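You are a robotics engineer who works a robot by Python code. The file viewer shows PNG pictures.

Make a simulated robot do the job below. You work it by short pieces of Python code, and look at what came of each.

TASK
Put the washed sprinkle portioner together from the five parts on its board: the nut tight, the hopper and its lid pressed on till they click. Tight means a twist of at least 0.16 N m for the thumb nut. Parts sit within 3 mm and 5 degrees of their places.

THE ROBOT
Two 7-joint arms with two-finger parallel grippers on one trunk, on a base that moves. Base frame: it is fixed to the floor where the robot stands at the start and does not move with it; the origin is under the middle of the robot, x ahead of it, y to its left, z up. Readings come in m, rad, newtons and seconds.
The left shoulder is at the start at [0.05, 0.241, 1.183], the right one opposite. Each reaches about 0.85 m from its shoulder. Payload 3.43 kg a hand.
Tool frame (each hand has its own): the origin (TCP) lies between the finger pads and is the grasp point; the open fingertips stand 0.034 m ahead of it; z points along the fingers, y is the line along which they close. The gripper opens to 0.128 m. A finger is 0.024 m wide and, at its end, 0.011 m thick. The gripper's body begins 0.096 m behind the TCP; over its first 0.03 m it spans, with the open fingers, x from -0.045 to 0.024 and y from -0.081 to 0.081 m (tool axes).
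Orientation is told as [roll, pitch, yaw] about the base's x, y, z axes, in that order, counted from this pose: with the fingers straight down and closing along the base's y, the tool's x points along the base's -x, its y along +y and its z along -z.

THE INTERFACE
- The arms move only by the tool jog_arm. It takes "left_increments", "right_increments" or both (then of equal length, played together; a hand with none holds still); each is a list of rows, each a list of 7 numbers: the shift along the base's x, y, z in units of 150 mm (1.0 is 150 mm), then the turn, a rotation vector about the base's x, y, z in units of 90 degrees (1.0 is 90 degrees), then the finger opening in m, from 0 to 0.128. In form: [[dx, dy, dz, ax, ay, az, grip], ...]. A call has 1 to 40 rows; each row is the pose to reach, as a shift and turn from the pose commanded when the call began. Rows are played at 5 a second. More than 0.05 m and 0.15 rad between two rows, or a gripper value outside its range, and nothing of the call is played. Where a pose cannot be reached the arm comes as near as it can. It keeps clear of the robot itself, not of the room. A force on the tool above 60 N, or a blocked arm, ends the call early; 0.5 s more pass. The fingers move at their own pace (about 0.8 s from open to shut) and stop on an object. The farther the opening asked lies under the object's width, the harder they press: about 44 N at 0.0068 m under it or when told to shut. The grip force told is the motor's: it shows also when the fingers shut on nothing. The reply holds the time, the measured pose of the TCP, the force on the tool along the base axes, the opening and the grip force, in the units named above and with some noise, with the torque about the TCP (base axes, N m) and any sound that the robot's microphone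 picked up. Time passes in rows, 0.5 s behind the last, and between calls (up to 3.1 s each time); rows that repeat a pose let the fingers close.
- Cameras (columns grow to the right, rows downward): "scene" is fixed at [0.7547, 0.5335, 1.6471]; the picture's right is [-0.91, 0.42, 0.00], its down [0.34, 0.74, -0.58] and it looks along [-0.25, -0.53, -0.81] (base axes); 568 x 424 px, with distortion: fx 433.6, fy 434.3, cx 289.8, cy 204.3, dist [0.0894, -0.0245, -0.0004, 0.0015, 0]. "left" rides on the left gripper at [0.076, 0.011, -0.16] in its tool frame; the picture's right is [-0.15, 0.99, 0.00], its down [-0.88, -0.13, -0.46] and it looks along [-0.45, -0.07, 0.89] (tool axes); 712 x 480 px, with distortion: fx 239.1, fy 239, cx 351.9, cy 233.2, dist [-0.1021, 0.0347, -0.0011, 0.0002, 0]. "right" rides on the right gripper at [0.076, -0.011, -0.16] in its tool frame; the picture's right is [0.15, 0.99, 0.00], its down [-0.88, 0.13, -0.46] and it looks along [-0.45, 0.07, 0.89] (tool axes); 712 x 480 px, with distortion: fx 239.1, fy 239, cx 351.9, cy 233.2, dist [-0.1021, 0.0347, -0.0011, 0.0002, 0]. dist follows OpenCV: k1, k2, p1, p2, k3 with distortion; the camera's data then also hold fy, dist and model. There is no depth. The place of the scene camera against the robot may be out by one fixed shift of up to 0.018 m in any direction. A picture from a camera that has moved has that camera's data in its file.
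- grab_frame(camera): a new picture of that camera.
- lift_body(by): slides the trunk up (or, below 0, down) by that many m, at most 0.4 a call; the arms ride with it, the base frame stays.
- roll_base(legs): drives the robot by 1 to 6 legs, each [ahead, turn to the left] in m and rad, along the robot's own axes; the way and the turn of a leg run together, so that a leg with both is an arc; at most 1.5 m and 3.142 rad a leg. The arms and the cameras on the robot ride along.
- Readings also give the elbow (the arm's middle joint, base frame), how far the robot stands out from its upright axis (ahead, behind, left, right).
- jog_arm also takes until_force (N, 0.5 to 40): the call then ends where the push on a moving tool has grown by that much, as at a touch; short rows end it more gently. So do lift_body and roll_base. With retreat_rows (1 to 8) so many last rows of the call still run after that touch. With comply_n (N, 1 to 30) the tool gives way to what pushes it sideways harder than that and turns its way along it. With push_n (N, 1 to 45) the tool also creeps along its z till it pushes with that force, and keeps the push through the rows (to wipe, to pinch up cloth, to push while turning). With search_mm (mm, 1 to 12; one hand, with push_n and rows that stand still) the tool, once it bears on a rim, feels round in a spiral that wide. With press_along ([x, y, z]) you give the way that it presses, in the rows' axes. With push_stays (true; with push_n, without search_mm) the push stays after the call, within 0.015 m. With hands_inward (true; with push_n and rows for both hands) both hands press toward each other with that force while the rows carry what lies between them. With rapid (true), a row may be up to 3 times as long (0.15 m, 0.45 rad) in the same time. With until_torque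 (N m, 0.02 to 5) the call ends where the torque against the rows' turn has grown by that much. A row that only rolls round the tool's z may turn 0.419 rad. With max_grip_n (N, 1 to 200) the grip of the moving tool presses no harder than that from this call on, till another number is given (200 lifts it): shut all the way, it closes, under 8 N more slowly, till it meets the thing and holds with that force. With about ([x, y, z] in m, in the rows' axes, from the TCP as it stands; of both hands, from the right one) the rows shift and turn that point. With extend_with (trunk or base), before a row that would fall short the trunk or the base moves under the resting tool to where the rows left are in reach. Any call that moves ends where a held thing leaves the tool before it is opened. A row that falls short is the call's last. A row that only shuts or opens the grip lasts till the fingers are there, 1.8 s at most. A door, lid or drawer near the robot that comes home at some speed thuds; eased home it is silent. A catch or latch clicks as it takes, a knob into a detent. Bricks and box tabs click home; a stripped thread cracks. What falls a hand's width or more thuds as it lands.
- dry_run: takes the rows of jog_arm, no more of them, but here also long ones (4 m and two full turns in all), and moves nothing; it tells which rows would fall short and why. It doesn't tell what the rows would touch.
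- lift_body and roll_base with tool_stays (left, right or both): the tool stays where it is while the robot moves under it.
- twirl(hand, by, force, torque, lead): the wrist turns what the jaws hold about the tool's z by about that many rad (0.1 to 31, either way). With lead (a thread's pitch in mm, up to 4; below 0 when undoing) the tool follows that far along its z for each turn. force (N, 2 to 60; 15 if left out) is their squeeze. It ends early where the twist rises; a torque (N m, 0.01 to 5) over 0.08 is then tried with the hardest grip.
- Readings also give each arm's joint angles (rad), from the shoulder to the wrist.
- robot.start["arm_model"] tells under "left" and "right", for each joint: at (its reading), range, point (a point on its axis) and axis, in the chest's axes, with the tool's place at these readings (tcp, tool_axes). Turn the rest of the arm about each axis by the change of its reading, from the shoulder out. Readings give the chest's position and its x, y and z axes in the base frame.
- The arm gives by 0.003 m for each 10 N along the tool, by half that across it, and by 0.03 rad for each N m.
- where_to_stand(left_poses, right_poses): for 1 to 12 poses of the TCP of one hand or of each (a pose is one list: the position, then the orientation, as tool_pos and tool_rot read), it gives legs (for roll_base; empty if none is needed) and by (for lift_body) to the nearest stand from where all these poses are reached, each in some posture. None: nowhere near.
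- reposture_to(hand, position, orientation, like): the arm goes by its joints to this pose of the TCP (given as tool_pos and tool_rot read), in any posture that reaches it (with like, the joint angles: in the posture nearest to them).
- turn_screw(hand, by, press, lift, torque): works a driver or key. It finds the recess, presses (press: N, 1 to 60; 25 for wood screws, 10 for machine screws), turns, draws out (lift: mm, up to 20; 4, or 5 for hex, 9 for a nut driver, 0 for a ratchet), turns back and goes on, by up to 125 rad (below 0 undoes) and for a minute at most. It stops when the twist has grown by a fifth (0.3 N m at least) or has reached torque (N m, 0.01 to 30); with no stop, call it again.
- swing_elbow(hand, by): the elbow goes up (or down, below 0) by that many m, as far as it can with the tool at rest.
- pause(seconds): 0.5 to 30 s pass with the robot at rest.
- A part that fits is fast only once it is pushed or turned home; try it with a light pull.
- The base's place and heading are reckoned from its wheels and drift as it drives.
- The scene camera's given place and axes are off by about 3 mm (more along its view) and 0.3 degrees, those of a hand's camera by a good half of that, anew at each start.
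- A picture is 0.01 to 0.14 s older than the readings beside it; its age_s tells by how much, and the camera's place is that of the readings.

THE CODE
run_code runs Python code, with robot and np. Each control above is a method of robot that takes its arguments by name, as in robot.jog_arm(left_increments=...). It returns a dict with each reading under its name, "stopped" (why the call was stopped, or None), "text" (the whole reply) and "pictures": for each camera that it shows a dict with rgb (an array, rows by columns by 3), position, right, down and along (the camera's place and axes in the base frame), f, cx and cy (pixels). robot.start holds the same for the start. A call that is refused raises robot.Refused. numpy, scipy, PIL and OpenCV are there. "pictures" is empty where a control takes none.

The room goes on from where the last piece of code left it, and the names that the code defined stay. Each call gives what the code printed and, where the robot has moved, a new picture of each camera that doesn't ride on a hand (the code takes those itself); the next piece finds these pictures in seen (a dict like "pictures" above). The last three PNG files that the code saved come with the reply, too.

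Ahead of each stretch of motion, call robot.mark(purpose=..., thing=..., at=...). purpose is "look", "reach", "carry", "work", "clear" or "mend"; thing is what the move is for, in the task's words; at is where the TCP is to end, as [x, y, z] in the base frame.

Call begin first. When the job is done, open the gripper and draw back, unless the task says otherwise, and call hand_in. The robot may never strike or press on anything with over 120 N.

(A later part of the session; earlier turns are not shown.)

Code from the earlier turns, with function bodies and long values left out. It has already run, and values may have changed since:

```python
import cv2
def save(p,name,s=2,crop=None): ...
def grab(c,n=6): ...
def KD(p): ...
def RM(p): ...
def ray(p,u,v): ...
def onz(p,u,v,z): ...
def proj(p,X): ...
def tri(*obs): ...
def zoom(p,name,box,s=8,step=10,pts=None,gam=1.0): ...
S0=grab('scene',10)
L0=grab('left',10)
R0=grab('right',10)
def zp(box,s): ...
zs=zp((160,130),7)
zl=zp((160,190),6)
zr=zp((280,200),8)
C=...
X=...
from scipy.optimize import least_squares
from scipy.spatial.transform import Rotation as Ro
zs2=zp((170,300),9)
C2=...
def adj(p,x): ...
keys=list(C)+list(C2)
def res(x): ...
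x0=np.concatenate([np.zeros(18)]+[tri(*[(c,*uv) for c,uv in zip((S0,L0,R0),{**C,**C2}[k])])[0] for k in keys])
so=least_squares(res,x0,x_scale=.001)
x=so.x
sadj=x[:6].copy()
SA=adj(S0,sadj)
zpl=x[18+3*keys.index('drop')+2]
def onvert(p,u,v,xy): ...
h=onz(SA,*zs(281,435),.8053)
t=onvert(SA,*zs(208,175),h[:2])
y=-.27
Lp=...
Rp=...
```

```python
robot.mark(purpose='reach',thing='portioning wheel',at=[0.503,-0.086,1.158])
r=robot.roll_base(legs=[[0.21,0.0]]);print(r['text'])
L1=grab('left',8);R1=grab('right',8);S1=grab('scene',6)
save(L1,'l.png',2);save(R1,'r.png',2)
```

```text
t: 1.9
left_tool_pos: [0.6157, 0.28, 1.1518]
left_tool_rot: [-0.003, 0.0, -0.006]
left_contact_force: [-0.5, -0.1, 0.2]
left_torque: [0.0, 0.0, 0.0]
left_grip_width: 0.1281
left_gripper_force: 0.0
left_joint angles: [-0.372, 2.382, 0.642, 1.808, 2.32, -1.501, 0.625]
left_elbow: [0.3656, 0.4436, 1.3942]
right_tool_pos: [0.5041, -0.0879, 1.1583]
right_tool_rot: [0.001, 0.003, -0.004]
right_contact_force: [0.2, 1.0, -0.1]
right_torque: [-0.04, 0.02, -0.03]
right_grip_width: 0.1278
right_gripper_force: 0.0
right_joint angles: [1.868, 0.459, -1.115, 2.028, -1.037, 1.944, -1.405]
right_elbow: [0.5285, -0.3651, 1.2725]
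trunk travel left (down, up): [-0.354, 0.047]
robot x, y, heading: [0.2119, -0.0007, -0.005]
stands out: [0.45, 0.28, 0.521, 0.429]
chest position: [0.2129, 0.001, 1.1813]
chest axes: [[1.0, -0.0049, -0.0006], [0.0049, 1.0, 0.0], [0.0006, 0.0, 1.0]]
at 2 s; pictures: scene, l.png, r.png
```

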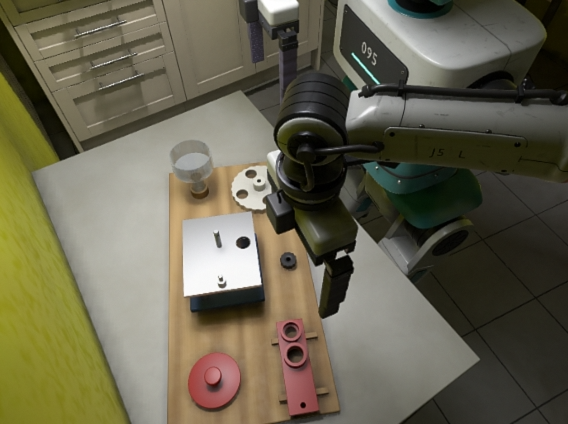

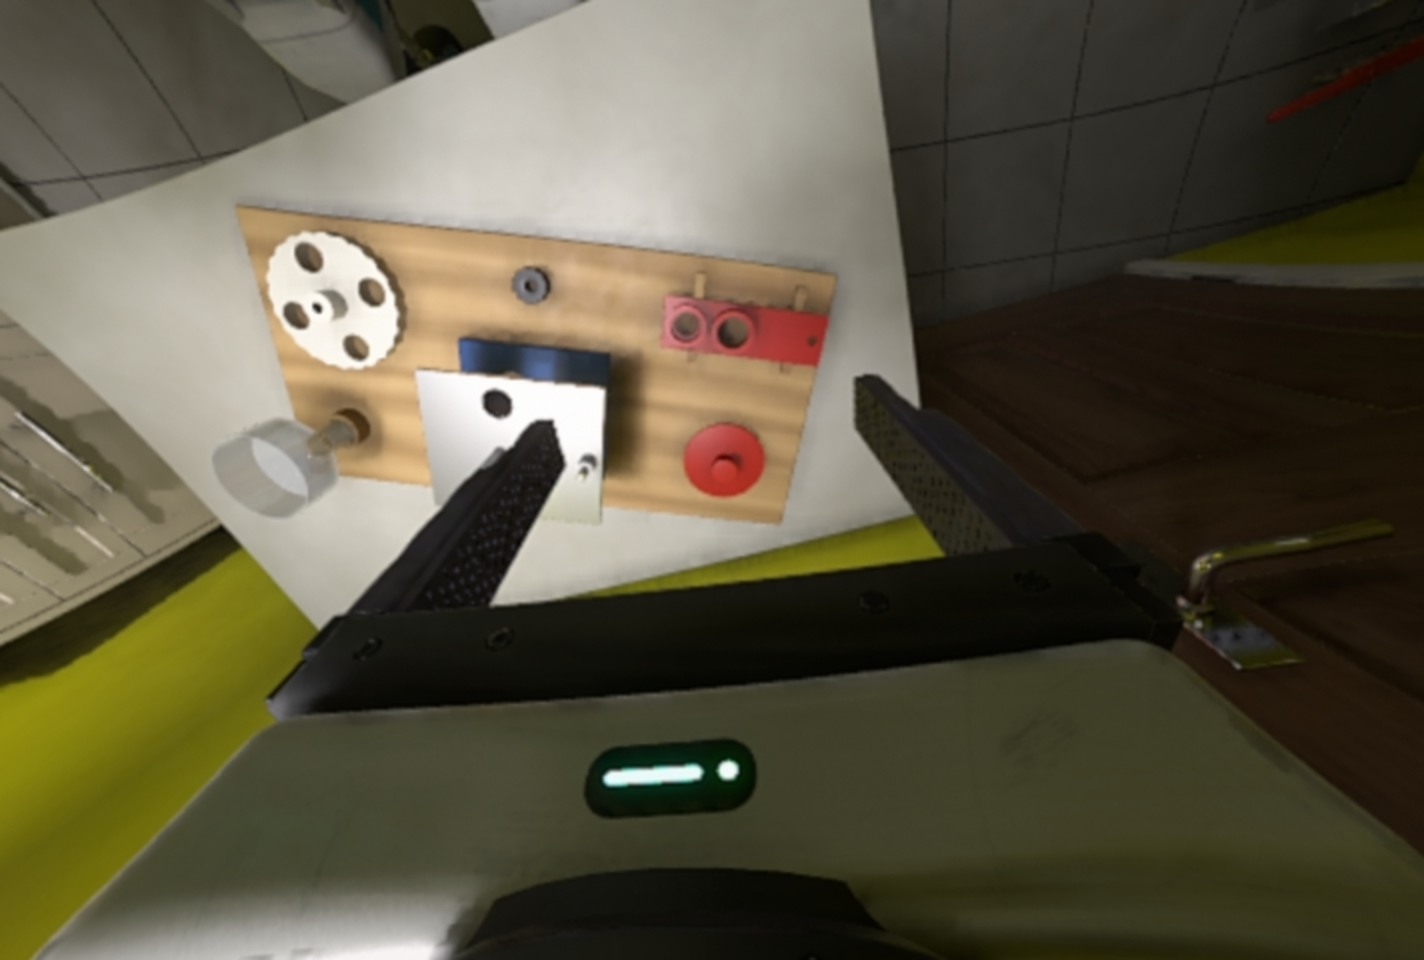

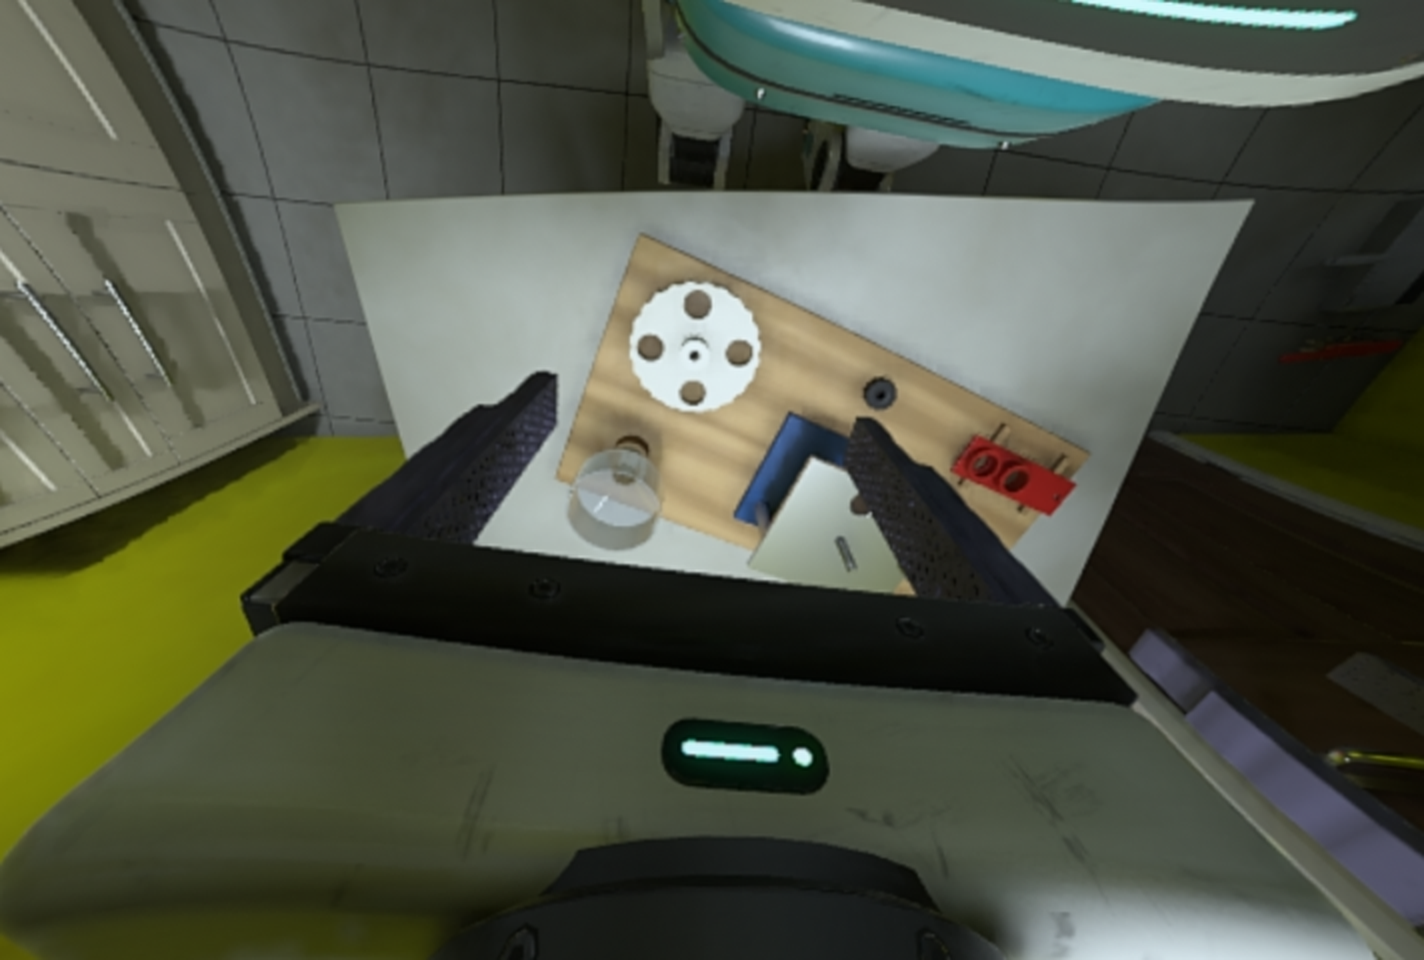

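```python
zoom(L1,'l.png',(100,95,310,270),7)
zoom(L1,'l2.png',(270,120,430,270),8)
zoom(R1,'r.png',(270,110,555,300),6)
for i in range(4):
    r=robot.grab_frame(camera='right');p=r['pictures']['right'];print(p['position'],p['along'],{k:v for k,v in r.items() if k not in('pictures',)})
```

```text
[ 0.4292 -0.0993  1.3187] [ 0.4516  0.0648 -0.8899] {'stopped': None, 'text': 'taken', 'taken': ''}
[ 0.4292 -0.0993  1.3187] [ 0.4516  0.0648 -0.8899] {'stopped': None, 'text': 'taken', 'taken': ''}
[ 0.4292 -0.0993  1.3187] [ 0.4516  0.0648 -0.8899] {'stopped': None, 'text': 'taken', 'taken': ''}
[ 0.4292 -0.0993  1.3187] [ 0.4516  0.0648 -0.8899] {'stopped': None, 'text': 'taken', 'taken': ''}
at 2 s; pictures: l.png, l2.png, r.png
```

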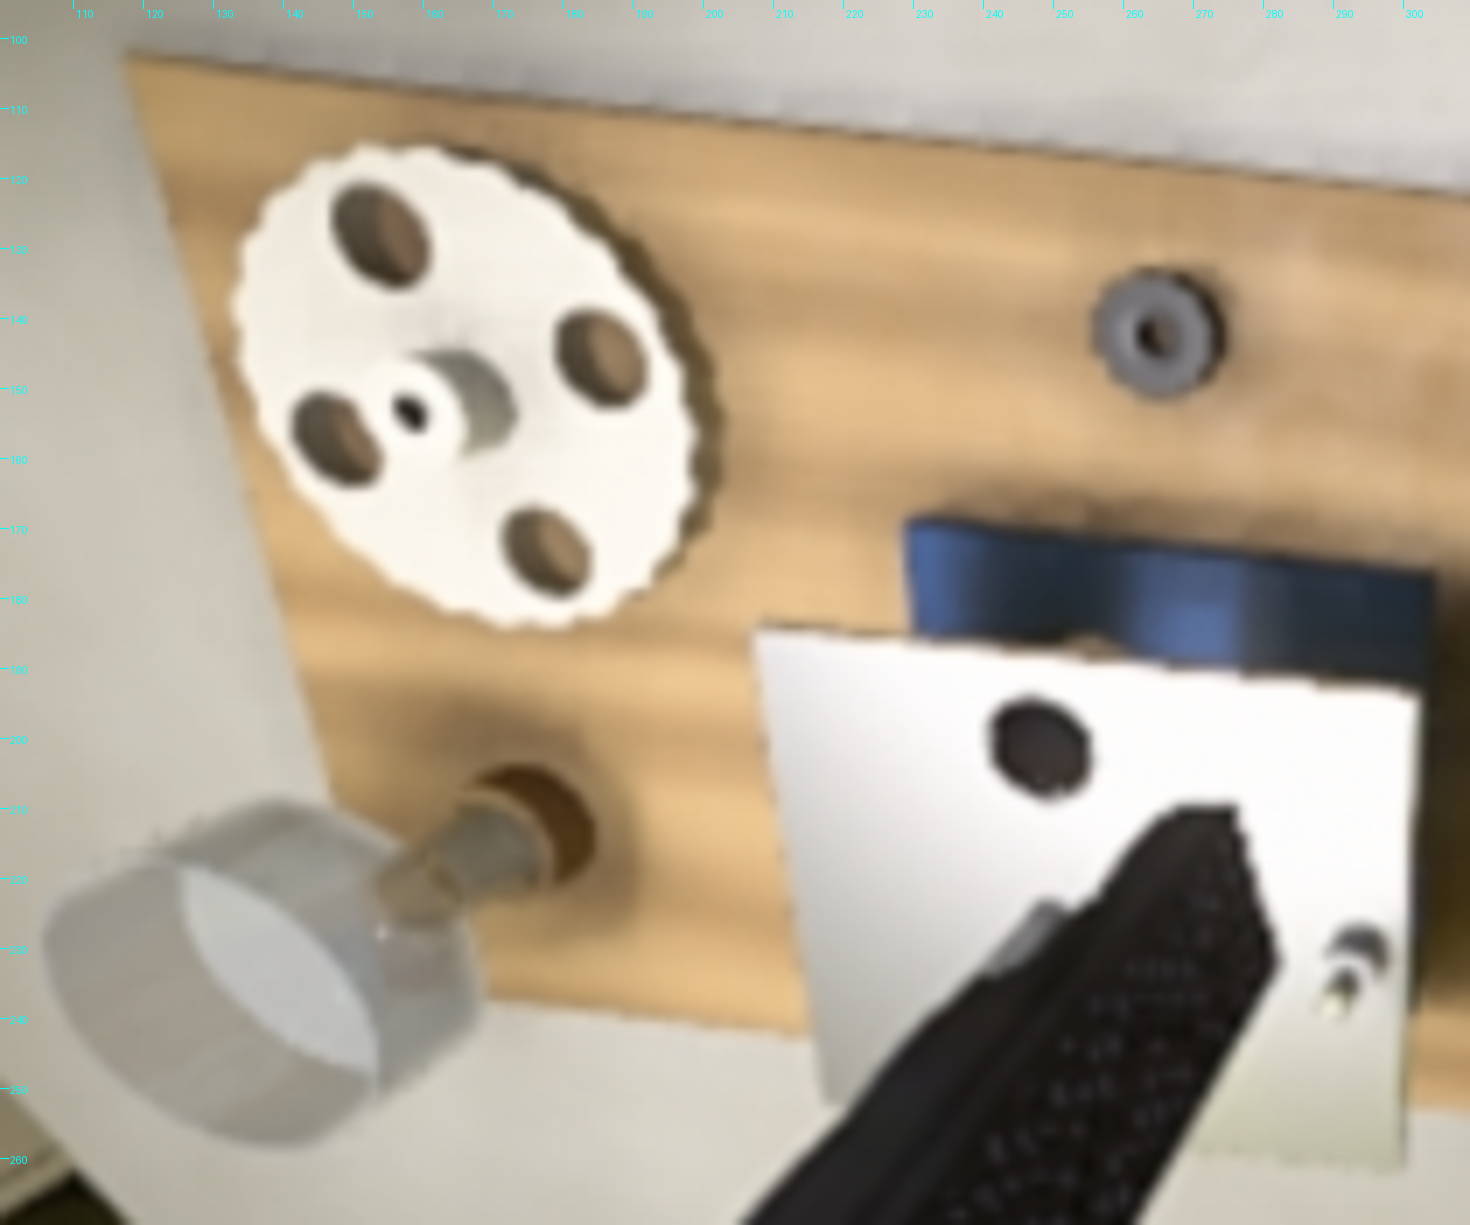

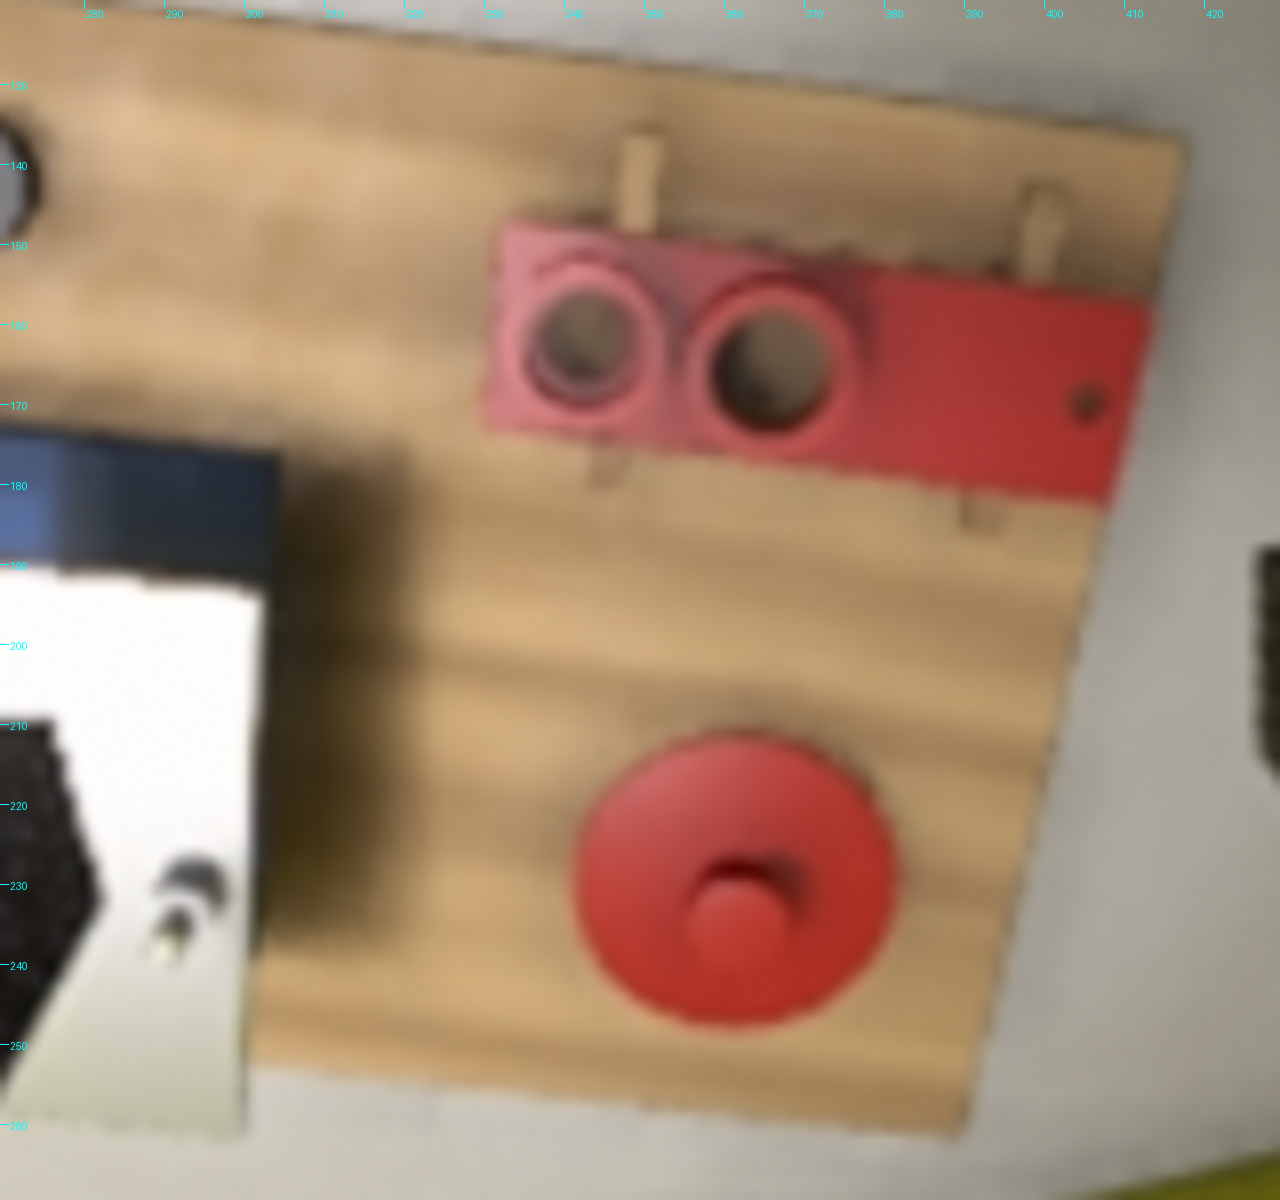

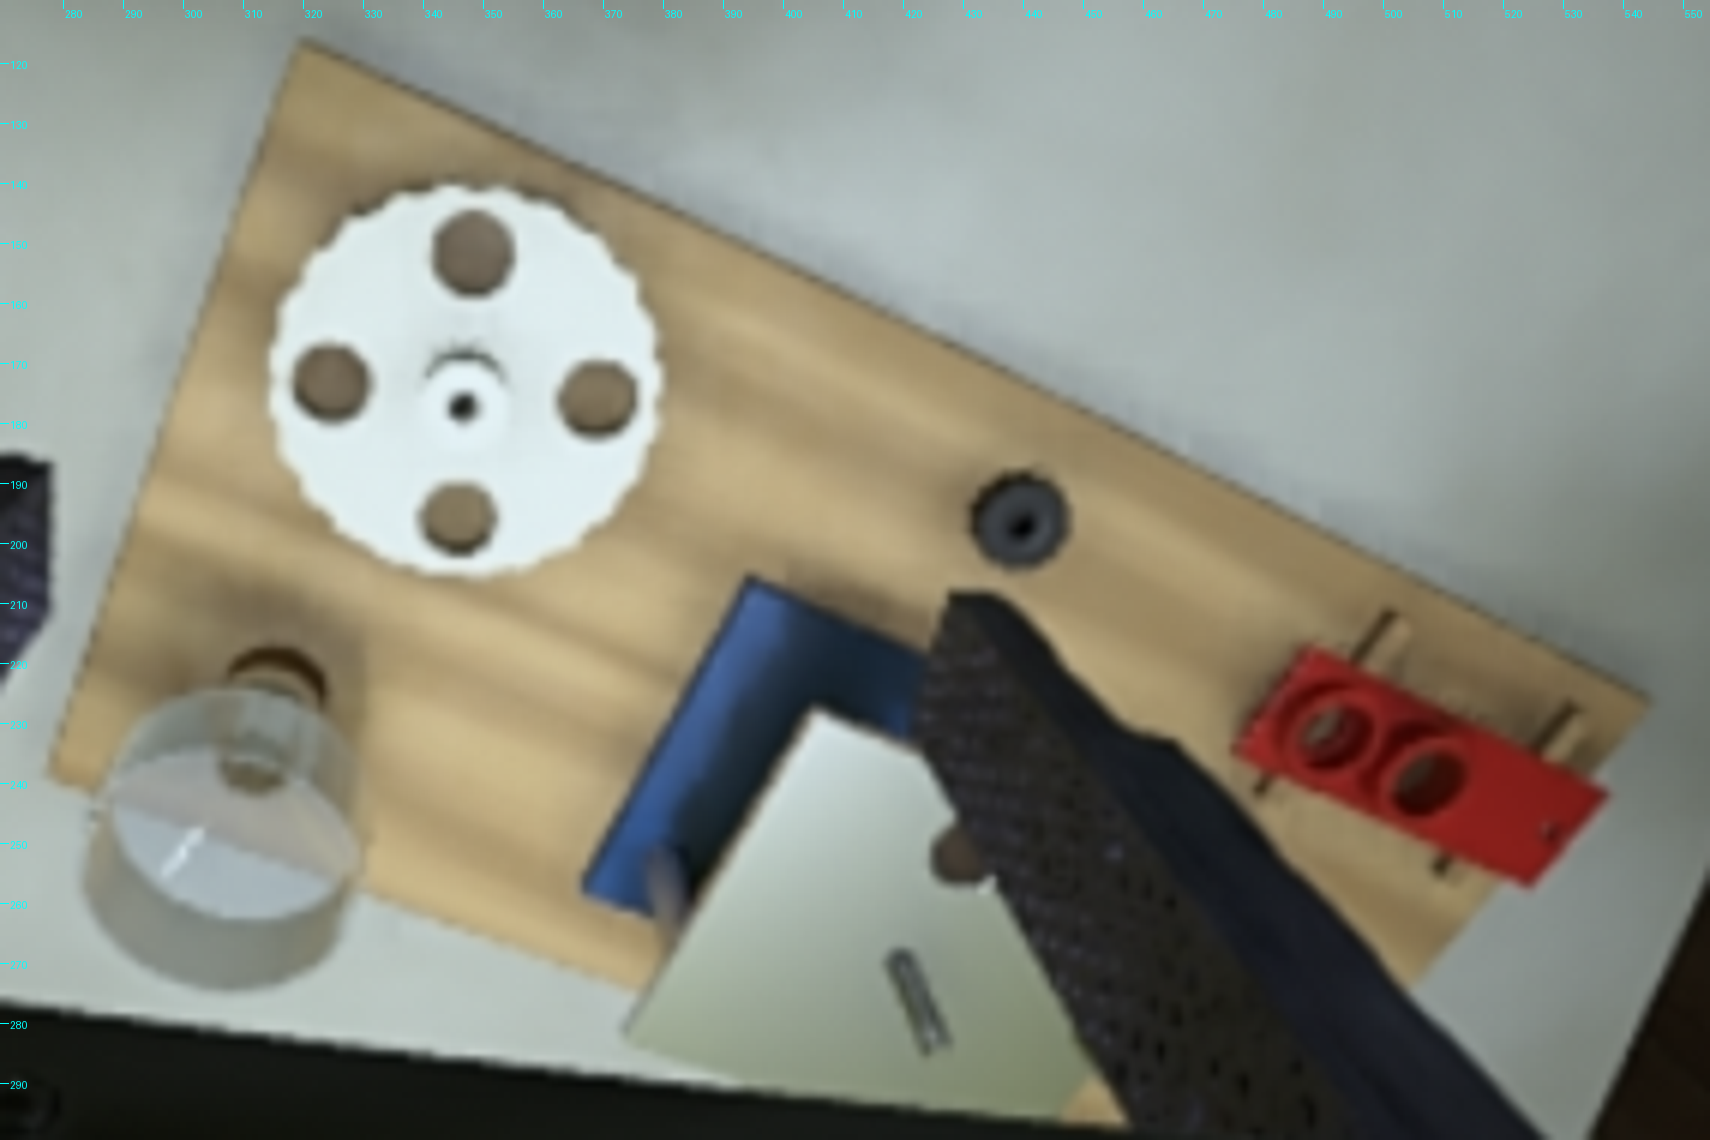

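```python
F={'S':(S0,'S'),'L0':(L0,'L'),'R0':(R0,'R'),'L1':(L1,'L'),'R1':(R1,'R')}
O={}
def add(f,z,**kw):
    for k,v in kw.items(): O.setdefault(k,{})[f]=np.array(z(*v) if z else v,float)
for k,v in {**C,**C2}.items():
    for f,uv in zip(('S','L0','R0'),v): add(f,None,**{k:uv})
add('S',zs,h4=(575,449),pl2=(640,570),pl3=(158,632),pl4=(168,1165),stud=(424,1022),spin=(392,712),corner3=(65,303))
add('S',zs2,knob=(385,678),lid=(398,722))
add('R0',zr,h4=(436,602))
add('L1',zp((100,95),7),hub=(410,412),h1=(381,237),h2=(337,439),h3=(601,359),h4=(547,551),nut=(1153,336),corner=(124,55),drop=(1040,748),pl1=(1421,698),pl2=(753,629),pl4=(1405,1168),stud=(1332,1008))
add('L1',zp((270,120),8),bhole=(1087,403),bmid=(772,372),bend=(581,350),b1=(499,224),b2=(481,428),b3=(1156,304),b4=(1110,505),corner2=(1189,139),knob=(738,924),lid=(736,880))
add('R1',zp((270,110),6),hub=(462,407),h1=(473,254),h2=(331,383),h3=(597,399),h4=(458,518),nut=(1022,525),corner=(302,38),corner2=(1652,702),corner3=(48,775),bhole=(1549,829),b1=(1310,646),b2=(1233,750),b3=(1610,795),b4=(1533,888),pl2=(815,709),pl3=(624,1035),spin=(938,1048))
def adjc(p,x):
    q=dict(p);R=RM(p);q['position']=p['position']+R@x[:3];R=R@Ro.from_rotvec(x[3:6]).as_matrix()
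    q['right'],q['down'],q['along']=R.T;return q
LEV=[('corner','corner2','corner3'),('h1','h2','h3','h4'),('b1','b2','b3','b4','bhole'),('pl1','pl2','pl3','pl4','drop')]
def BA(verbose=True):
    global X,CAM,HE
    ks=[k for k in O if len(O[k])>1];fs=list(F);n0=21+6*len(fs)
    def cams(x):
        c={}
        for i,f in enumerate(fs):
            p,t=F[f]
            if t=='S': c[f]=adj(p,x[:6]);continue
            q=adjc(p,x[6:12] if t=='L' else x[12:18])
            if f in('L0','R0'):
                w=np.array([0,0,x[20]]);q=adj(q,np.r_[np.array([x[18],x[19],0])+np.cross(w,q['position']),w])
            c[f]=adj(q,x[21+6*i:27+6*i])
        return c
    idx={f:[i for i,k in enumerate(ks) if f in O[k]] for f in fs}
    def res(x):
        c=cams(x);Pn=x[n0:].reshape(-1,3)
        r=[x[:3]/.012,x[3:6]/.006,x[6:9]/.0018,x[9:12]/.003,x[12:15]/.0018,x[15:18]/.003,x[18:21]/.004,(x[21:n0].reshape(-1,6)/[.0004,.0004,.0004,.001,.001,.001]).ravel()]
        for f in fs:
            if idx[f]: r.append(((proj(c[f],Pn[idx[f]])-[O[ks[i]][f] for i in idx[f]])/.35).ravel())
        for g in LEV:
            z=np.array([Pn[ks.index(k),2] for k in g if k in ks]);r.append((z-z.mean())/.0003)
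        r.append((Pn[ks.index('hub'),:2]-np.mean([Pn[ks.index(k),:2] for k in LEV[1]],0))/.0002)
        return np.concatenate(r)
    x0=np.concatenate([np.zeros(n0)]+[tri(*[(F[f][0],*uv) for f,uv in O[k].items()])[0] for k in ks])
    so=least_squares(res,x0,x_scale=.001,loss='soft_l1',f_scale=2);x=so.x
    X=dict(zip(ks,x[n0:].reshape(-1,3)));CAM=cams(x);HE={'left':x[6:12],'right':x[12:18],'scene':x[:6]}
    print('cost',so.cost,HE,'odo',x[18:21])
    if verbose:
        for k in ks: print(k,X[k],{f:round(float(np.linalg.norm(proj(CAM[f],X[k])[0]-uv)),1) for f,uv in O[k].items()})
BA()
```

```text
cost 24.495350861374504 {'left': array([ 0.0005, -0.0004,  0.0005, -0.0007,  0.0001, -0.002 ]), 'right': array([-0.0004,  0.0003, -0.0005,  0.0019, -0.0009,  0.0019]), 'scene': array([-0.001 , -0.0076,  0.0006, -0.0024,  0.0052,  0.0009])} odo [0.0023 0.0007 0.0004]
hub [ 0.5453 -0.094   0.8482] {'S': 0.2, 'L0': 0.2, 'R0': 0.0, 'L1': 0.2, 'R1': 0.3}
h1 [ 0.4994 -0.0976  0.8252] {'S': 0.0, 'L0': 0.2, 'R0': 0.1, 'L1': 0.1, 'R1': 0.2}
h2 [ 0.5488 -0.14    0.8252] {'S': 0.1, 'L0': 0.1, 'R0': 0.1, 'L1': 0.2, 'R1': 0.2}
h3 [ 0.5417 -0.0481  0.8252] {'S': 0.1, 'L0': 0.1, 'R0': 0.1, 'L1': 0.1, 'R1': 0.1}
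nut [0.5646 0.1138 0.823 ] {'S': 0.1, 'L0': 0.2, 'R0': 0.1, 'L1': 0.1, 'R1': 0.1}
corner [ 0.4417 -0.1624  0.8049] {'S': 0.1, 'L0': 0.1, 'R0': 0.2, 'L1': 0.2, 'R1': 0.3}
bhole [0.6601 0.3832 0.8219] {'S': 0.1, 'L0': 0.3, 'L1': 0.1, 'R1': 0.3}
bmid [0.6383 0.3043 0.8375] {'S': 0.2, 'L0': 0.3, 'L1': 0.1}
bend [0.6262 0.2591 0.8346] {'S': 0.4, 'L0': 0.3, 'L1': 0.2}
corner2 [0.602  0.4151 0.805 ] {'S': 0.3, 'L0': 0.1, 'L1': 0.4, 'R1': 0.2}
drop [0.6507 0.0897 0.9166] {'S': 0.1, 'L0': 0.4, 'L1': 0.2}
pl1 [0.6521 0.1883 0.9165] {'S': 0.6, 'L0': 0.4, 'L1': 0.6}
b1 [0.5951 0.2434 0.8218] {'S': 0.2, 'L0': 0.3, 'L1': 0.3, 'R1': 0.2}
b2 [0.6438 0.2298 0.8219] {'S': 0.1, 'L0': 0.6, 'L1': 0.3, 'R1': 0.5}
b3 [0.6384 0.4017 0.8218] {'S': 0.2, 'L0': 0.5, 'L1': 0.3, 'R1': 0.6}
b4 [0.6879 0.3883 0.822 ] {'S': 0.1, 'L0': 0.1, 'L1': 0.3, 'R1': 0.6}
h4 [ 0.5912 -0.0903  0.8252] {'S': 0.1, 'R0': 0.1, 'L1': 0.3, 'R1': 0.1}
pl2 [0.6083 0.0271 0.9164] {'S': 0.3, 'L1': 0.4, 'R1': 0.5}
pl3 [ 0.7422 -0.0095  0.9165] {'S': 0.2, 'R1': 0.2}
pl4 [0.7868 0.1505 0.9165] {'S': 0.2, 'L1': 0.2}
stud [0.7164 0.1576 0.9513] {'S': 0.3, 'L1': 0.3}
spin [0.6947 0.0781 0.9676] {'S': 0.2, 'R1': 0.2}
corner3 [ 0.7299 -0.2429  0.805 ] {'S': 0.1, 'R1': 0.1}
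knob [0.7862 0.2762 0.8398] {'S': 0.0, 'L1': 0.0}
lid [0.7876 0.2762 0.8099] {'S': 0.1, 'L1': 0.2}
at 2 s; pictures: none, as the robot has not moved
```

```python
T0=np.diag([-1.,1,-1])
CMD={'left':[np.array([0.6155,0.280,1.1515]),Ro.from_euler('xyz',[-0.001,0,-0.005]),.128],'right':[np.array([0.5047,-0.0882,1.1585]),Ro.from_euler('xyz',[0,0,-0.005]),.128]}
LOG=[]
def show(r,h):
    print(h,'t',r['t'],'stop:',r['stopped'],'pos',r[h+'_tool_pos'],'rot',r[h+'_tool_rot'],'F',r[h+'_contact_force'],'T',r[h+'_torque'],'w',r[h+'_grip_width'],'gf',r[h+'_gripper_force'])
    for l in r['text'].split('\n'):
        if not l.startswith(('t:','left_','right_','trunk','robot x','stands','chest')): print('  >',l)
    LOG.append(r)
def path(h,wps,yaw=None,grip=None,v=.04,blend=.03,rot=None,gspan=(0,.7),rspan=(0,.9),nmin=2):
    p0,R0_,g0=CMD[h];pts=[p0]+[np.array(w,float) for w in wps];poly=[pts[0]]
    for a,b,c in zip(pts,pts[1:],pts[2:]):
        d1=min(blend,np.linalg.norm(b-a)*.5);d2=min(blend,np.linalg.norm(c-b)*.5)
        A_=b+(a-b)/np.linalg.norm(a-b)*d1;C_=b+(c-b)/np.linalg.norm(c-b)*d2
        poly+=[(1-t)**2*A_+2*t*(1-t)*b+t*t*C_ for t in np.linspace(0,1,12)]
    poly=np.array(poly+[pts[-1]]);s=np.r_[0,np.cumsum(np.linalg.norm(np.diff(poly,axis=0),axis=1)+1e-9)]
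    R1_=rot if rot is not None else (R0_ if yaw is None else Ro.from_euler('z',yaw));w=(R1_*R0_.inv()).as_rotvec();g1=g0 if grip is None else grip
    n=int(min(40,max(nmin,np.ceil(1.5*s[-1]/v),np.ceil(1.5*np.linalg.norm(w)/.14/(rspan[1]-rspan[0])))));rows=[]
    for i in range(1,n+1):
        t=i/n;u=3*t*t-2*t**3;p=np.array([np.interp(u*s[-1],s,poly[:,k]) for k in range(3)])
        f=lambda sp:float(np.clip((u-sp[0])/(sp[1]-sp[0]),0,1))
        rows.append([*((p-p0)/.15),*(w*f(rspan)/(np.pi/2)),g0+(g1-g0)*f(gspan)])
    return [[float(a) for a in r] for r in rows],[pts[-1],R1_,g1]
def go(h,wps,yaw=None,grip=None,kw={},dry=False,**k):
    rows,end=path(h,wps,yaw,grip,**k)
    if dry: print(robot.dry_run(**{h+'_increments':rows})['text']);return
    r=robot.jog_arm(**{h+'_increments':rows},**kw);CMD[h]=end
    if r['stopped']: sync(h,r)
    show(r,h);return r
def sync(h,r,rot=False):
    CMD[h][0]=np.array(r[h+'_tool_pos'])
    if rot: CMD[h][1]=Ro.from_euler('xyz',r[h+'_tool_rot'])
def grip(h,g,**kw):
    r=robot.jog_arm(**{h+'_increments':[[0,0,0,0,0,0,g]]},**kw);CMD[h][2]=g;show(r,h);return r
go('right',[[.5453,-.094,1.0],[.5453,-.094,.905]],yaw=.1,grip=.055,dry=True)
robot.mark(purpose='reach',thing='portioning wheel',at=[.5453,-.094,.863])
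r=go('right',[[.5453,-.094,1.0],[.5453,-.094,.905]],yaw=.1,grip=.055,blend=.05)
R2=grab('right');print(R2['position'],RM(R2))
q=adjc(R2,HE['right'])
zoom(R2,'r.png',(250,110,470,290),6,pts=proj(q,[X[k] for k in('hub','h1','h2','h3','h4')]))
save(R2,'r2.png',2)
```

```text
every row is in reach
right t 4.4 stop: None pos [0.547, -0.096, 0.9037] rot [0.0, 0.001, 0.101] F [-0.4, -0.4, 0.0] T [-0.02, 0.0, 0.02] w 0.0549 gf 0.1
  > right joints allow a turn about the tool's z of: [4.712, -1.222]
[ 0.473  -0.1132  1.0632] [[-0.2444  0.8637  0.4407]
 [ 0.9697  0.2169  0.1126]
 [ 0.0017  0.4548 -0.8906]]
at 4 s; pictures: scene, r.png, r2.png
```

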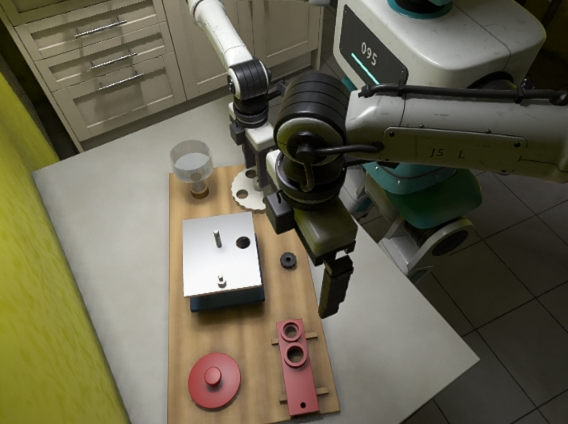

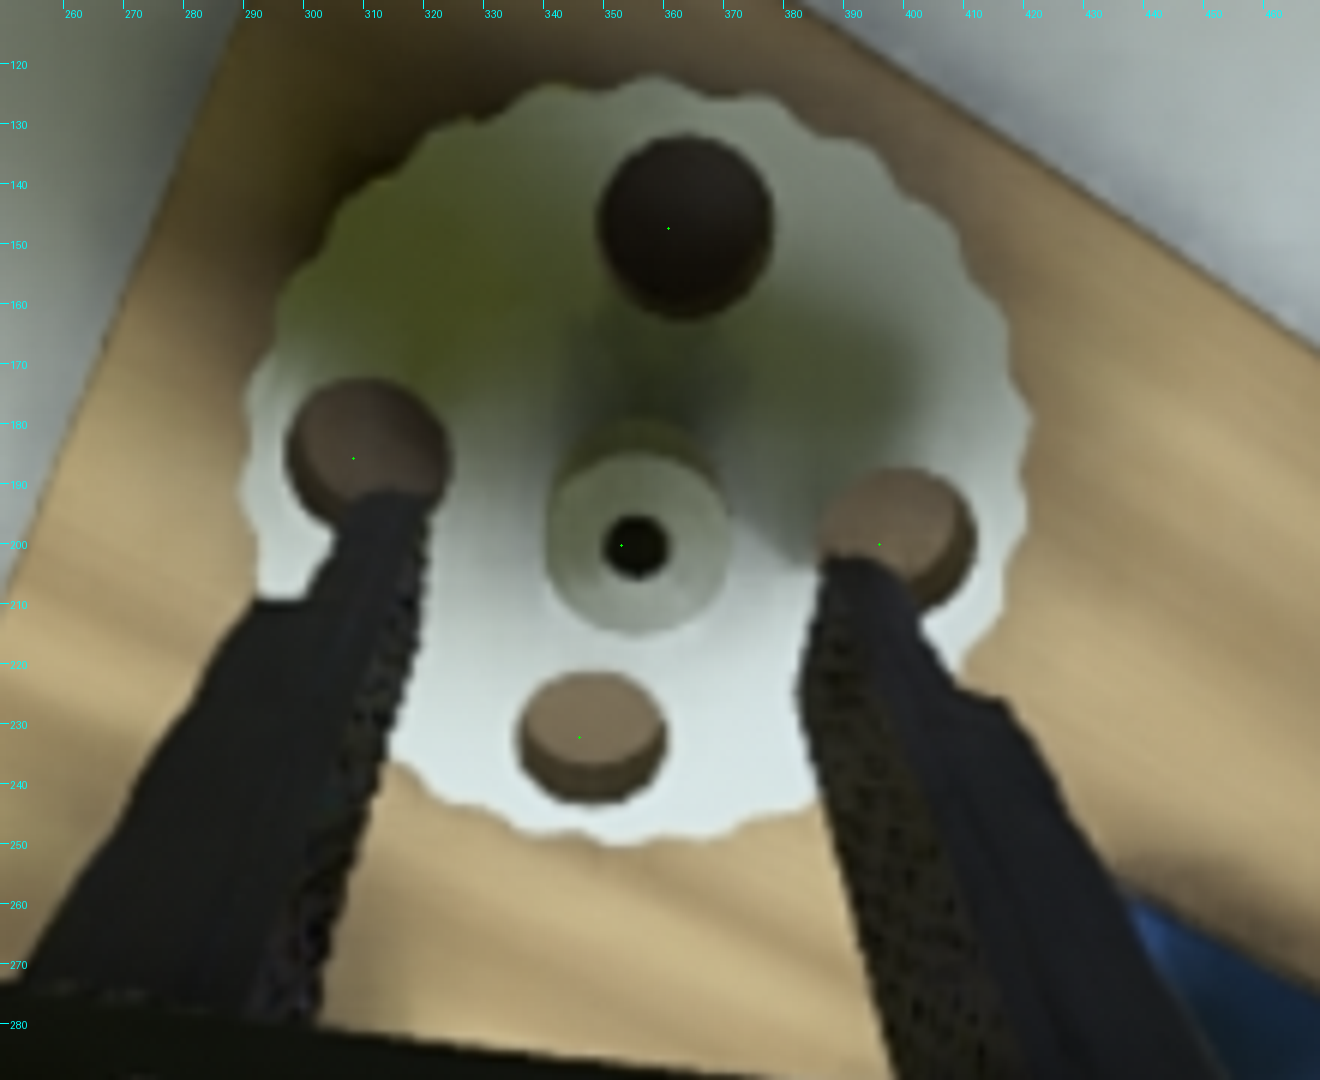

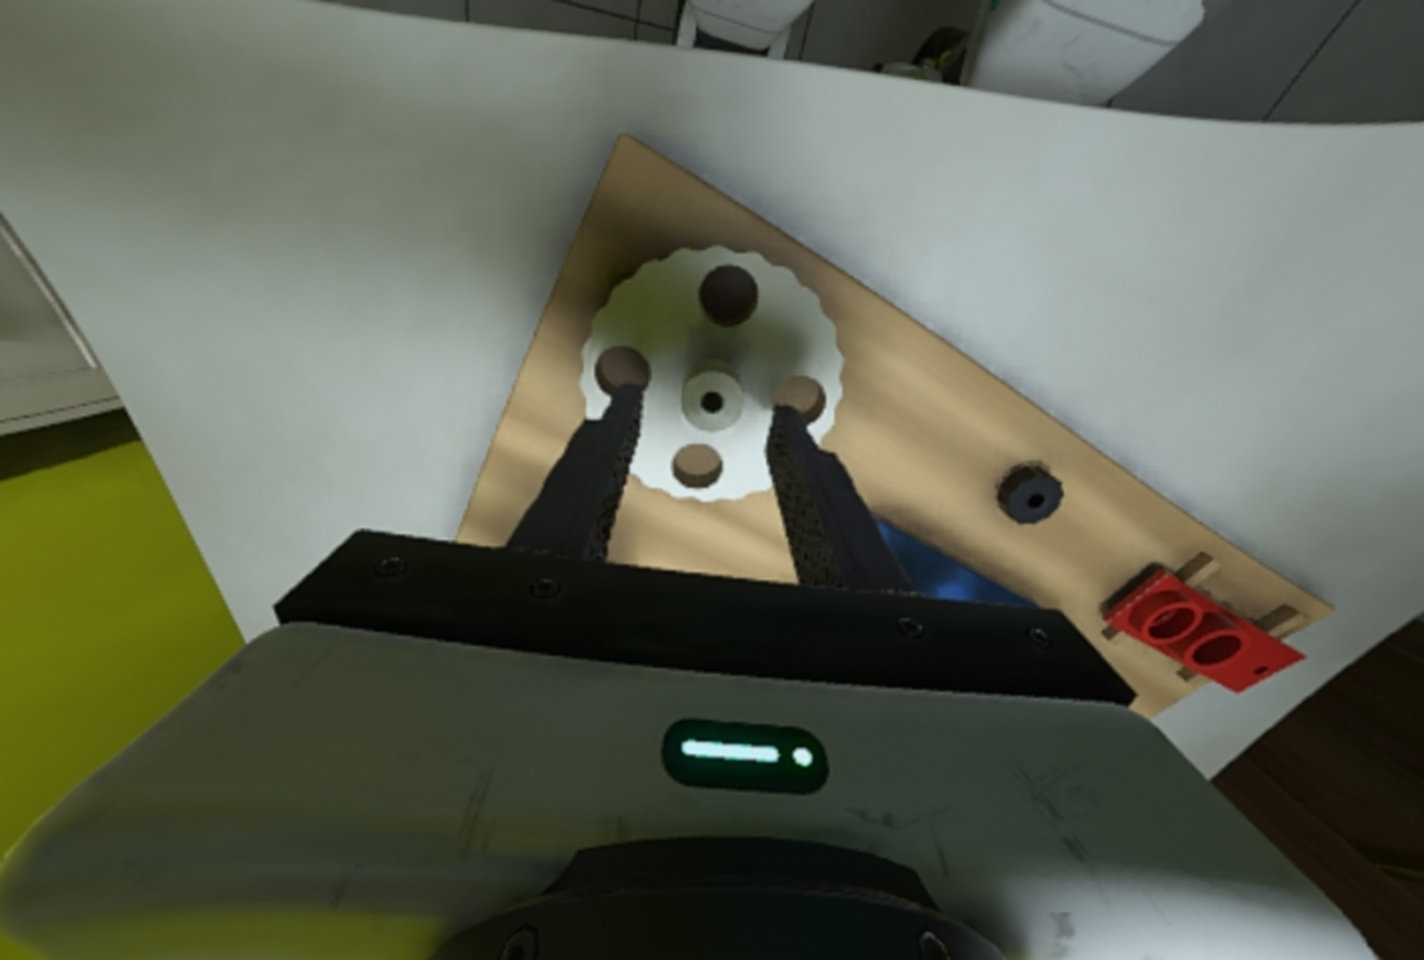

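```python
R3=grab('right');print(R3['position'],RM(R3));print(np.abs(R3['rgb'].astype(int)-R2['rgb']).mean())
L3=grab('left');print(L3['position'],L1['position'],L3['right'],L1['right'])
print(cv2.phaseCorrelate(L1['rgb'][100:200,110:420].mean(2),L3['rgb'][100:200,110:420].mean(2)),cv2.phaseCorrelate(R2['rgb'][100:190,280:430].mean(2),R3['rgb'][100:190,280:430].mean(2)))
print(r['text'])
zoom(R3,'r.png',(480,210,690,370),7,pts=proj(adjc(R3,HE['right']),[X[k] for k in('nut','corner2','b1','b2','b3','b4','bhole','bmid','bend')]))
```

```text
[ 0.473  -0.1132  1.0632] [[-0.2444  0.8637  0.4407]
 [ 0.9697  0.2169  0.1126]
 [ 0.0017  0.4548 -0.8906]]
1.9021915964419476
[0.5413 0.2916 1.3104] [0.5414 0.2916 1.3101] [ 0.1503  0.9886 -0.0018] [ 0.1503  0.9886 -0.0018]
((-0.003078825147866837, -0.34486369554414864), 0.7277525082067445) ((-0.006792798729634342, 0.0034525443714414905), 0.9945557605050674)
t: 4.4
left_tool_pos: [0.6158, 0.28, 1.1521]
left_tool_rot: [-0.003, 0.0, -0.006]
left_contact_force: [0.0, 0.7, 0.4]
left_torque: [0.01, 0.01, 0.03]
left_grip_width: 0.1281
left_gripper_force: 0.0
left_joint angles: [-0.372, 2.382, 0.642, 1.806, 2.32, -1.503, 0.623]
left_elbow: [0.3661, 0.4467, 1.3947]
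right_tool_pos: [0.547, -0.096, 0.9037]
right_tool_rot: [0.0, 0.001, 0.101]
right_contact_force: [-0.4, -0.4, 0.0]
right_torque: [-0.02, 0.0, 0.02]
right_grip_width: 0.0549
right_gripper_force: 0.1
right_joint angles: [1.515, 0.572, -1.669, 2.155, -1.679, 1.492, -1.656]
right_elbow: [0.5321, -0.3928, 1.1652]
right joints allow a turn about the tool's z of: [4.712, -1.222]
trunk travel left (down, up): [-0.354, 0.047]
robot x, y, heading: [0.2124, -0.0007, -0.005]
stands out: [0.449, 0.28, 0.521, 0.451]
chest position: [0.2142, -0.0003, 1.1826]
chest axes: [[1.0, -0.0049, 0.0], [0.0049, 1.0, 0.0], [0.0, 0.0, 1.0]]
at 4 s; pictures: r.png
```

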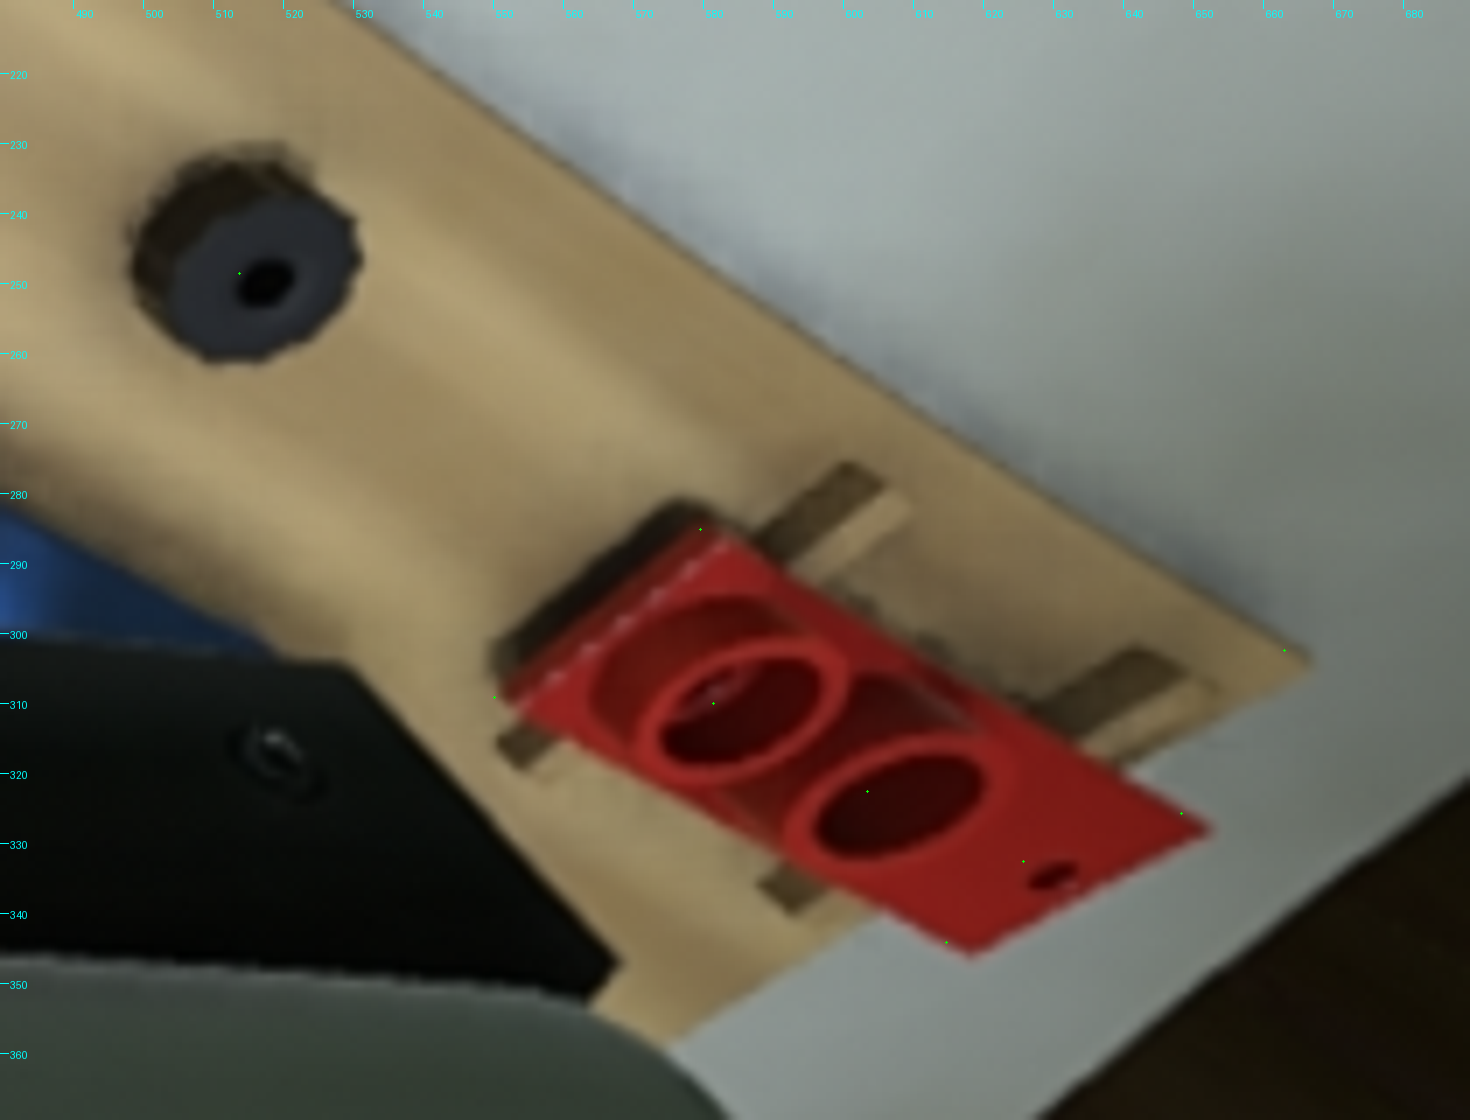

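```python
F['R2']=(R2,'R')
add('R2',zp((250,110),6),hub=(636,547),h1=(686,229),h2=(369,458),h3=(898,543),h4=(592,740))
add('R2',zp((480,210),7),nut=(266,284),corner2=(1313,662),b1=(735,536),b2=(517,712),b3=(1215,828),b4=(970,960),bhole=(1053,877),bmid=(900,807),bend=(741,711))
add('R2',zp((0,0),2),corner=(623,131))
BA()
for f in F:
    if f!='S':
        q=adjc(F[f][0],HE['left' if F[f][1]=='L' else 'right']);print(f,CAM[f]['position']-q['position'],Ro.from_matrix(RM(CAM[f])@RM(q).T).as_rotvec())
```

```text
cost 38.42848458922589 {'left': array([-0.0006, -0.0012, -0.0003, -0.0004,  0.0002, -0.001 ]), 'right': array([0.0003, 0.0006, 0.    , 0.003 , 0.0015, 0.0023]), 'scene': array([-0.0034, -0.0116, -0.0018, -0.0011,  0.0063,  0.0003])} odo [ 0.0042  0.0014 -0.0001]
hub [ 0.5436 -0.0914  0.8522] {'S': 0.1, 'L0': 0.2, 'R0': 0.1, 'L1': 0.2, 'R1': 0.3, 'R2': 0.2}
h1 [ 0.4983 -0.0948  0.8295] {'S': 0.1, 'L0': 0.3, 'R0': 0.1, 'L1': 0.1, 'R1': 0.2, 'R2': 0.2}
h2 [ 0.5469 -0.1366  0.8295] {'S': 0.1, 'L0': 0.2, 'R0': 0.1, 'L1': 0.2, 'R1': 0.4, 'R2': 0.3}
h3 [ 0.5398 -0.0458  0.8295] {'S': 0.2, 'L0': 0.1, 'R0': 0.2, 'L1': 0.1, 'R1': 0.3, 'R2': 0.4}
nut [0.5629 0.1149 0.8282] {'S': 0.1, 'L0': 0.3, 'R0': 0.4, 'L1': 0.1, 'R1': 0.1, 'R2': 0.2}
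corner [ 0.4411 -0.1589  0.8096] {'S': 0.2, 'L0': 0.1, 'R0': 0.2, 'L1': 0.1, 'R1': 0.2, 'R2': 0.1}
bhole [0.6577 0.3817 0.8273] {'S': 0.1, 'L0': 0.2, 'L1': 0.1, 'R1': 0.4, 'R2': 0.1}
bmid [0.6359 0.3036 0.8431] {'S': 0.3, 'L0': 0.3, 'L1': 0.2, 'R2': 0.0}
bend [0.6237 0.2588 0.8393] {'S': 0.3, 'L0': 0.4, 'L1': 0.3, 'R2': 0.3}
corner2 [0.6002 0.4134 0.8097] {'S': 0.4, 'L0': 0.1, 'L1': 0.4, 'R1': 0.3, 'R2': 0.1}
drop [0.6483 0.0907 0.9202] {'S': 0.1, 'L0': 0.4, 'L1': 0.2}
pl1 [0.6497 0.1885 0.9201] {'S': 0.7, 'L0': 0.3, 'L1': 0.5}
b1 [0.5925 0.2435 0.8273] {'S': 0.1, 'L0': 0.3, 'L1': 0.6, 'R1': 0.5, 'R2': 0.7}
b2 [0.6416 0.2297 0.8273] {'S': 0.2, 'L0': 0.6, 'L1': 0.2, 'R1': 0.7, 'R2': 0.3}
b3 [0.6361 0.4    0.8272] {'S': 0.2, 'L0': 0.5, 'L1': 0.2, 'R1': 0.5, 'R2': 0.0}
b4 [0.6855 0.3865 0.8273] {'S': 0.1, 'L0': 0.1, 'L1': 0.3, 'R1': 0.8, 'R2': 0.4}
h4 [ 0.5891 -0.0877  0.8294] {'S': 0.1, 'R0': 0.1, 'L1': 0.3, 'R1': 0.2, 'R2': 0.1}
pl2 [0.6062 0.0285 0.92  ] {'S': 0.3, 'L1': 0.3, 'R1': 0.5}
pl3 [ 0.7388 -0.0078  0.9201] {'S': 0.2, 'R1': 0.2}
pl4 [0.7832 0.1508 0.9201] {'S': 0.2, 'L1': 0.2}
stud [0.7134 0.158  0.9549] {'S': 0.2, 'L1': 0.2}
spin [0.6919 0.0789 0.9707] {'S': 0.1, 'R1': 0.1}
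corner3 [ 0.7263 -0.2384  0.8097] {'S': 0.0, 'R1': 0.0}
knob [0.7825 0.2755 0.8446] {'S': 0.0, 'L1': 0.0}
lid [0.7838 0.2756 0.8149] {'S': 0.1, 'L1': 0.2}
L0 [ 0.0043  0.0013 -0.    ] [-0.0001 -0.0002  0.    ]
R0 [ 0.0041  0.0016 -0.    ] [0.0006 0.0001 0.0001]
L1 [-0.0001  0.0001  0.    ] [0.0001 0.0002 0.    ]
R1 [-0.      0.0003  0.0001] [ 0.0007  0.0001 -0.0005]
R2 [ 0.0001 -0.0004 -0.0001] [-0.0012 -0.      0.0002]
at 4 s; pictures: none, as the robot has not moved
```

```python
sync('right',r)
robot.mark(purpose='reach',thing='portioning wheel',at=[.5436,-.0912,.868])
r=go('right',[[.5436,-.0912,.868]],v=.02)
R4a=grab('right',3)
r=grip('right',0.0)
R4=grab('right');rg=r
zoom(R4a,'r0.png',(250,130,470,310),5)
zoom(R4,'r.png',(250,130,470,310),6,pts=proj(adjc(R4,HE['right']),[X[k] for k in('hub','h1','h2','h3','h4')]))
```

```text
right t 5.4 stop: None pos [0.5431, -0.0895, 0.8669] rot [-0.001, 0.003, 0.101] F [0.5, 0.4, 0.6] T [0.01, -0.01, -0.01] w 0.0549 gf 0.1
  > right joints allow a turn about the tool's z of: [4.887, -1.396]
right t 6.1 stop: None pos [0.5432, -0.0893, 0.8666] rot [-0.001, 0.001, 0.101] F [0.1, -0.5, 0.5] T [0.13, 0.03, 0.0] w 0.0291 gf 44.1
  > right joints allow a turn about the tool's z of: [4.887, -1.396]
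at 6 s; pictures: scene, r0.png, r.png
```

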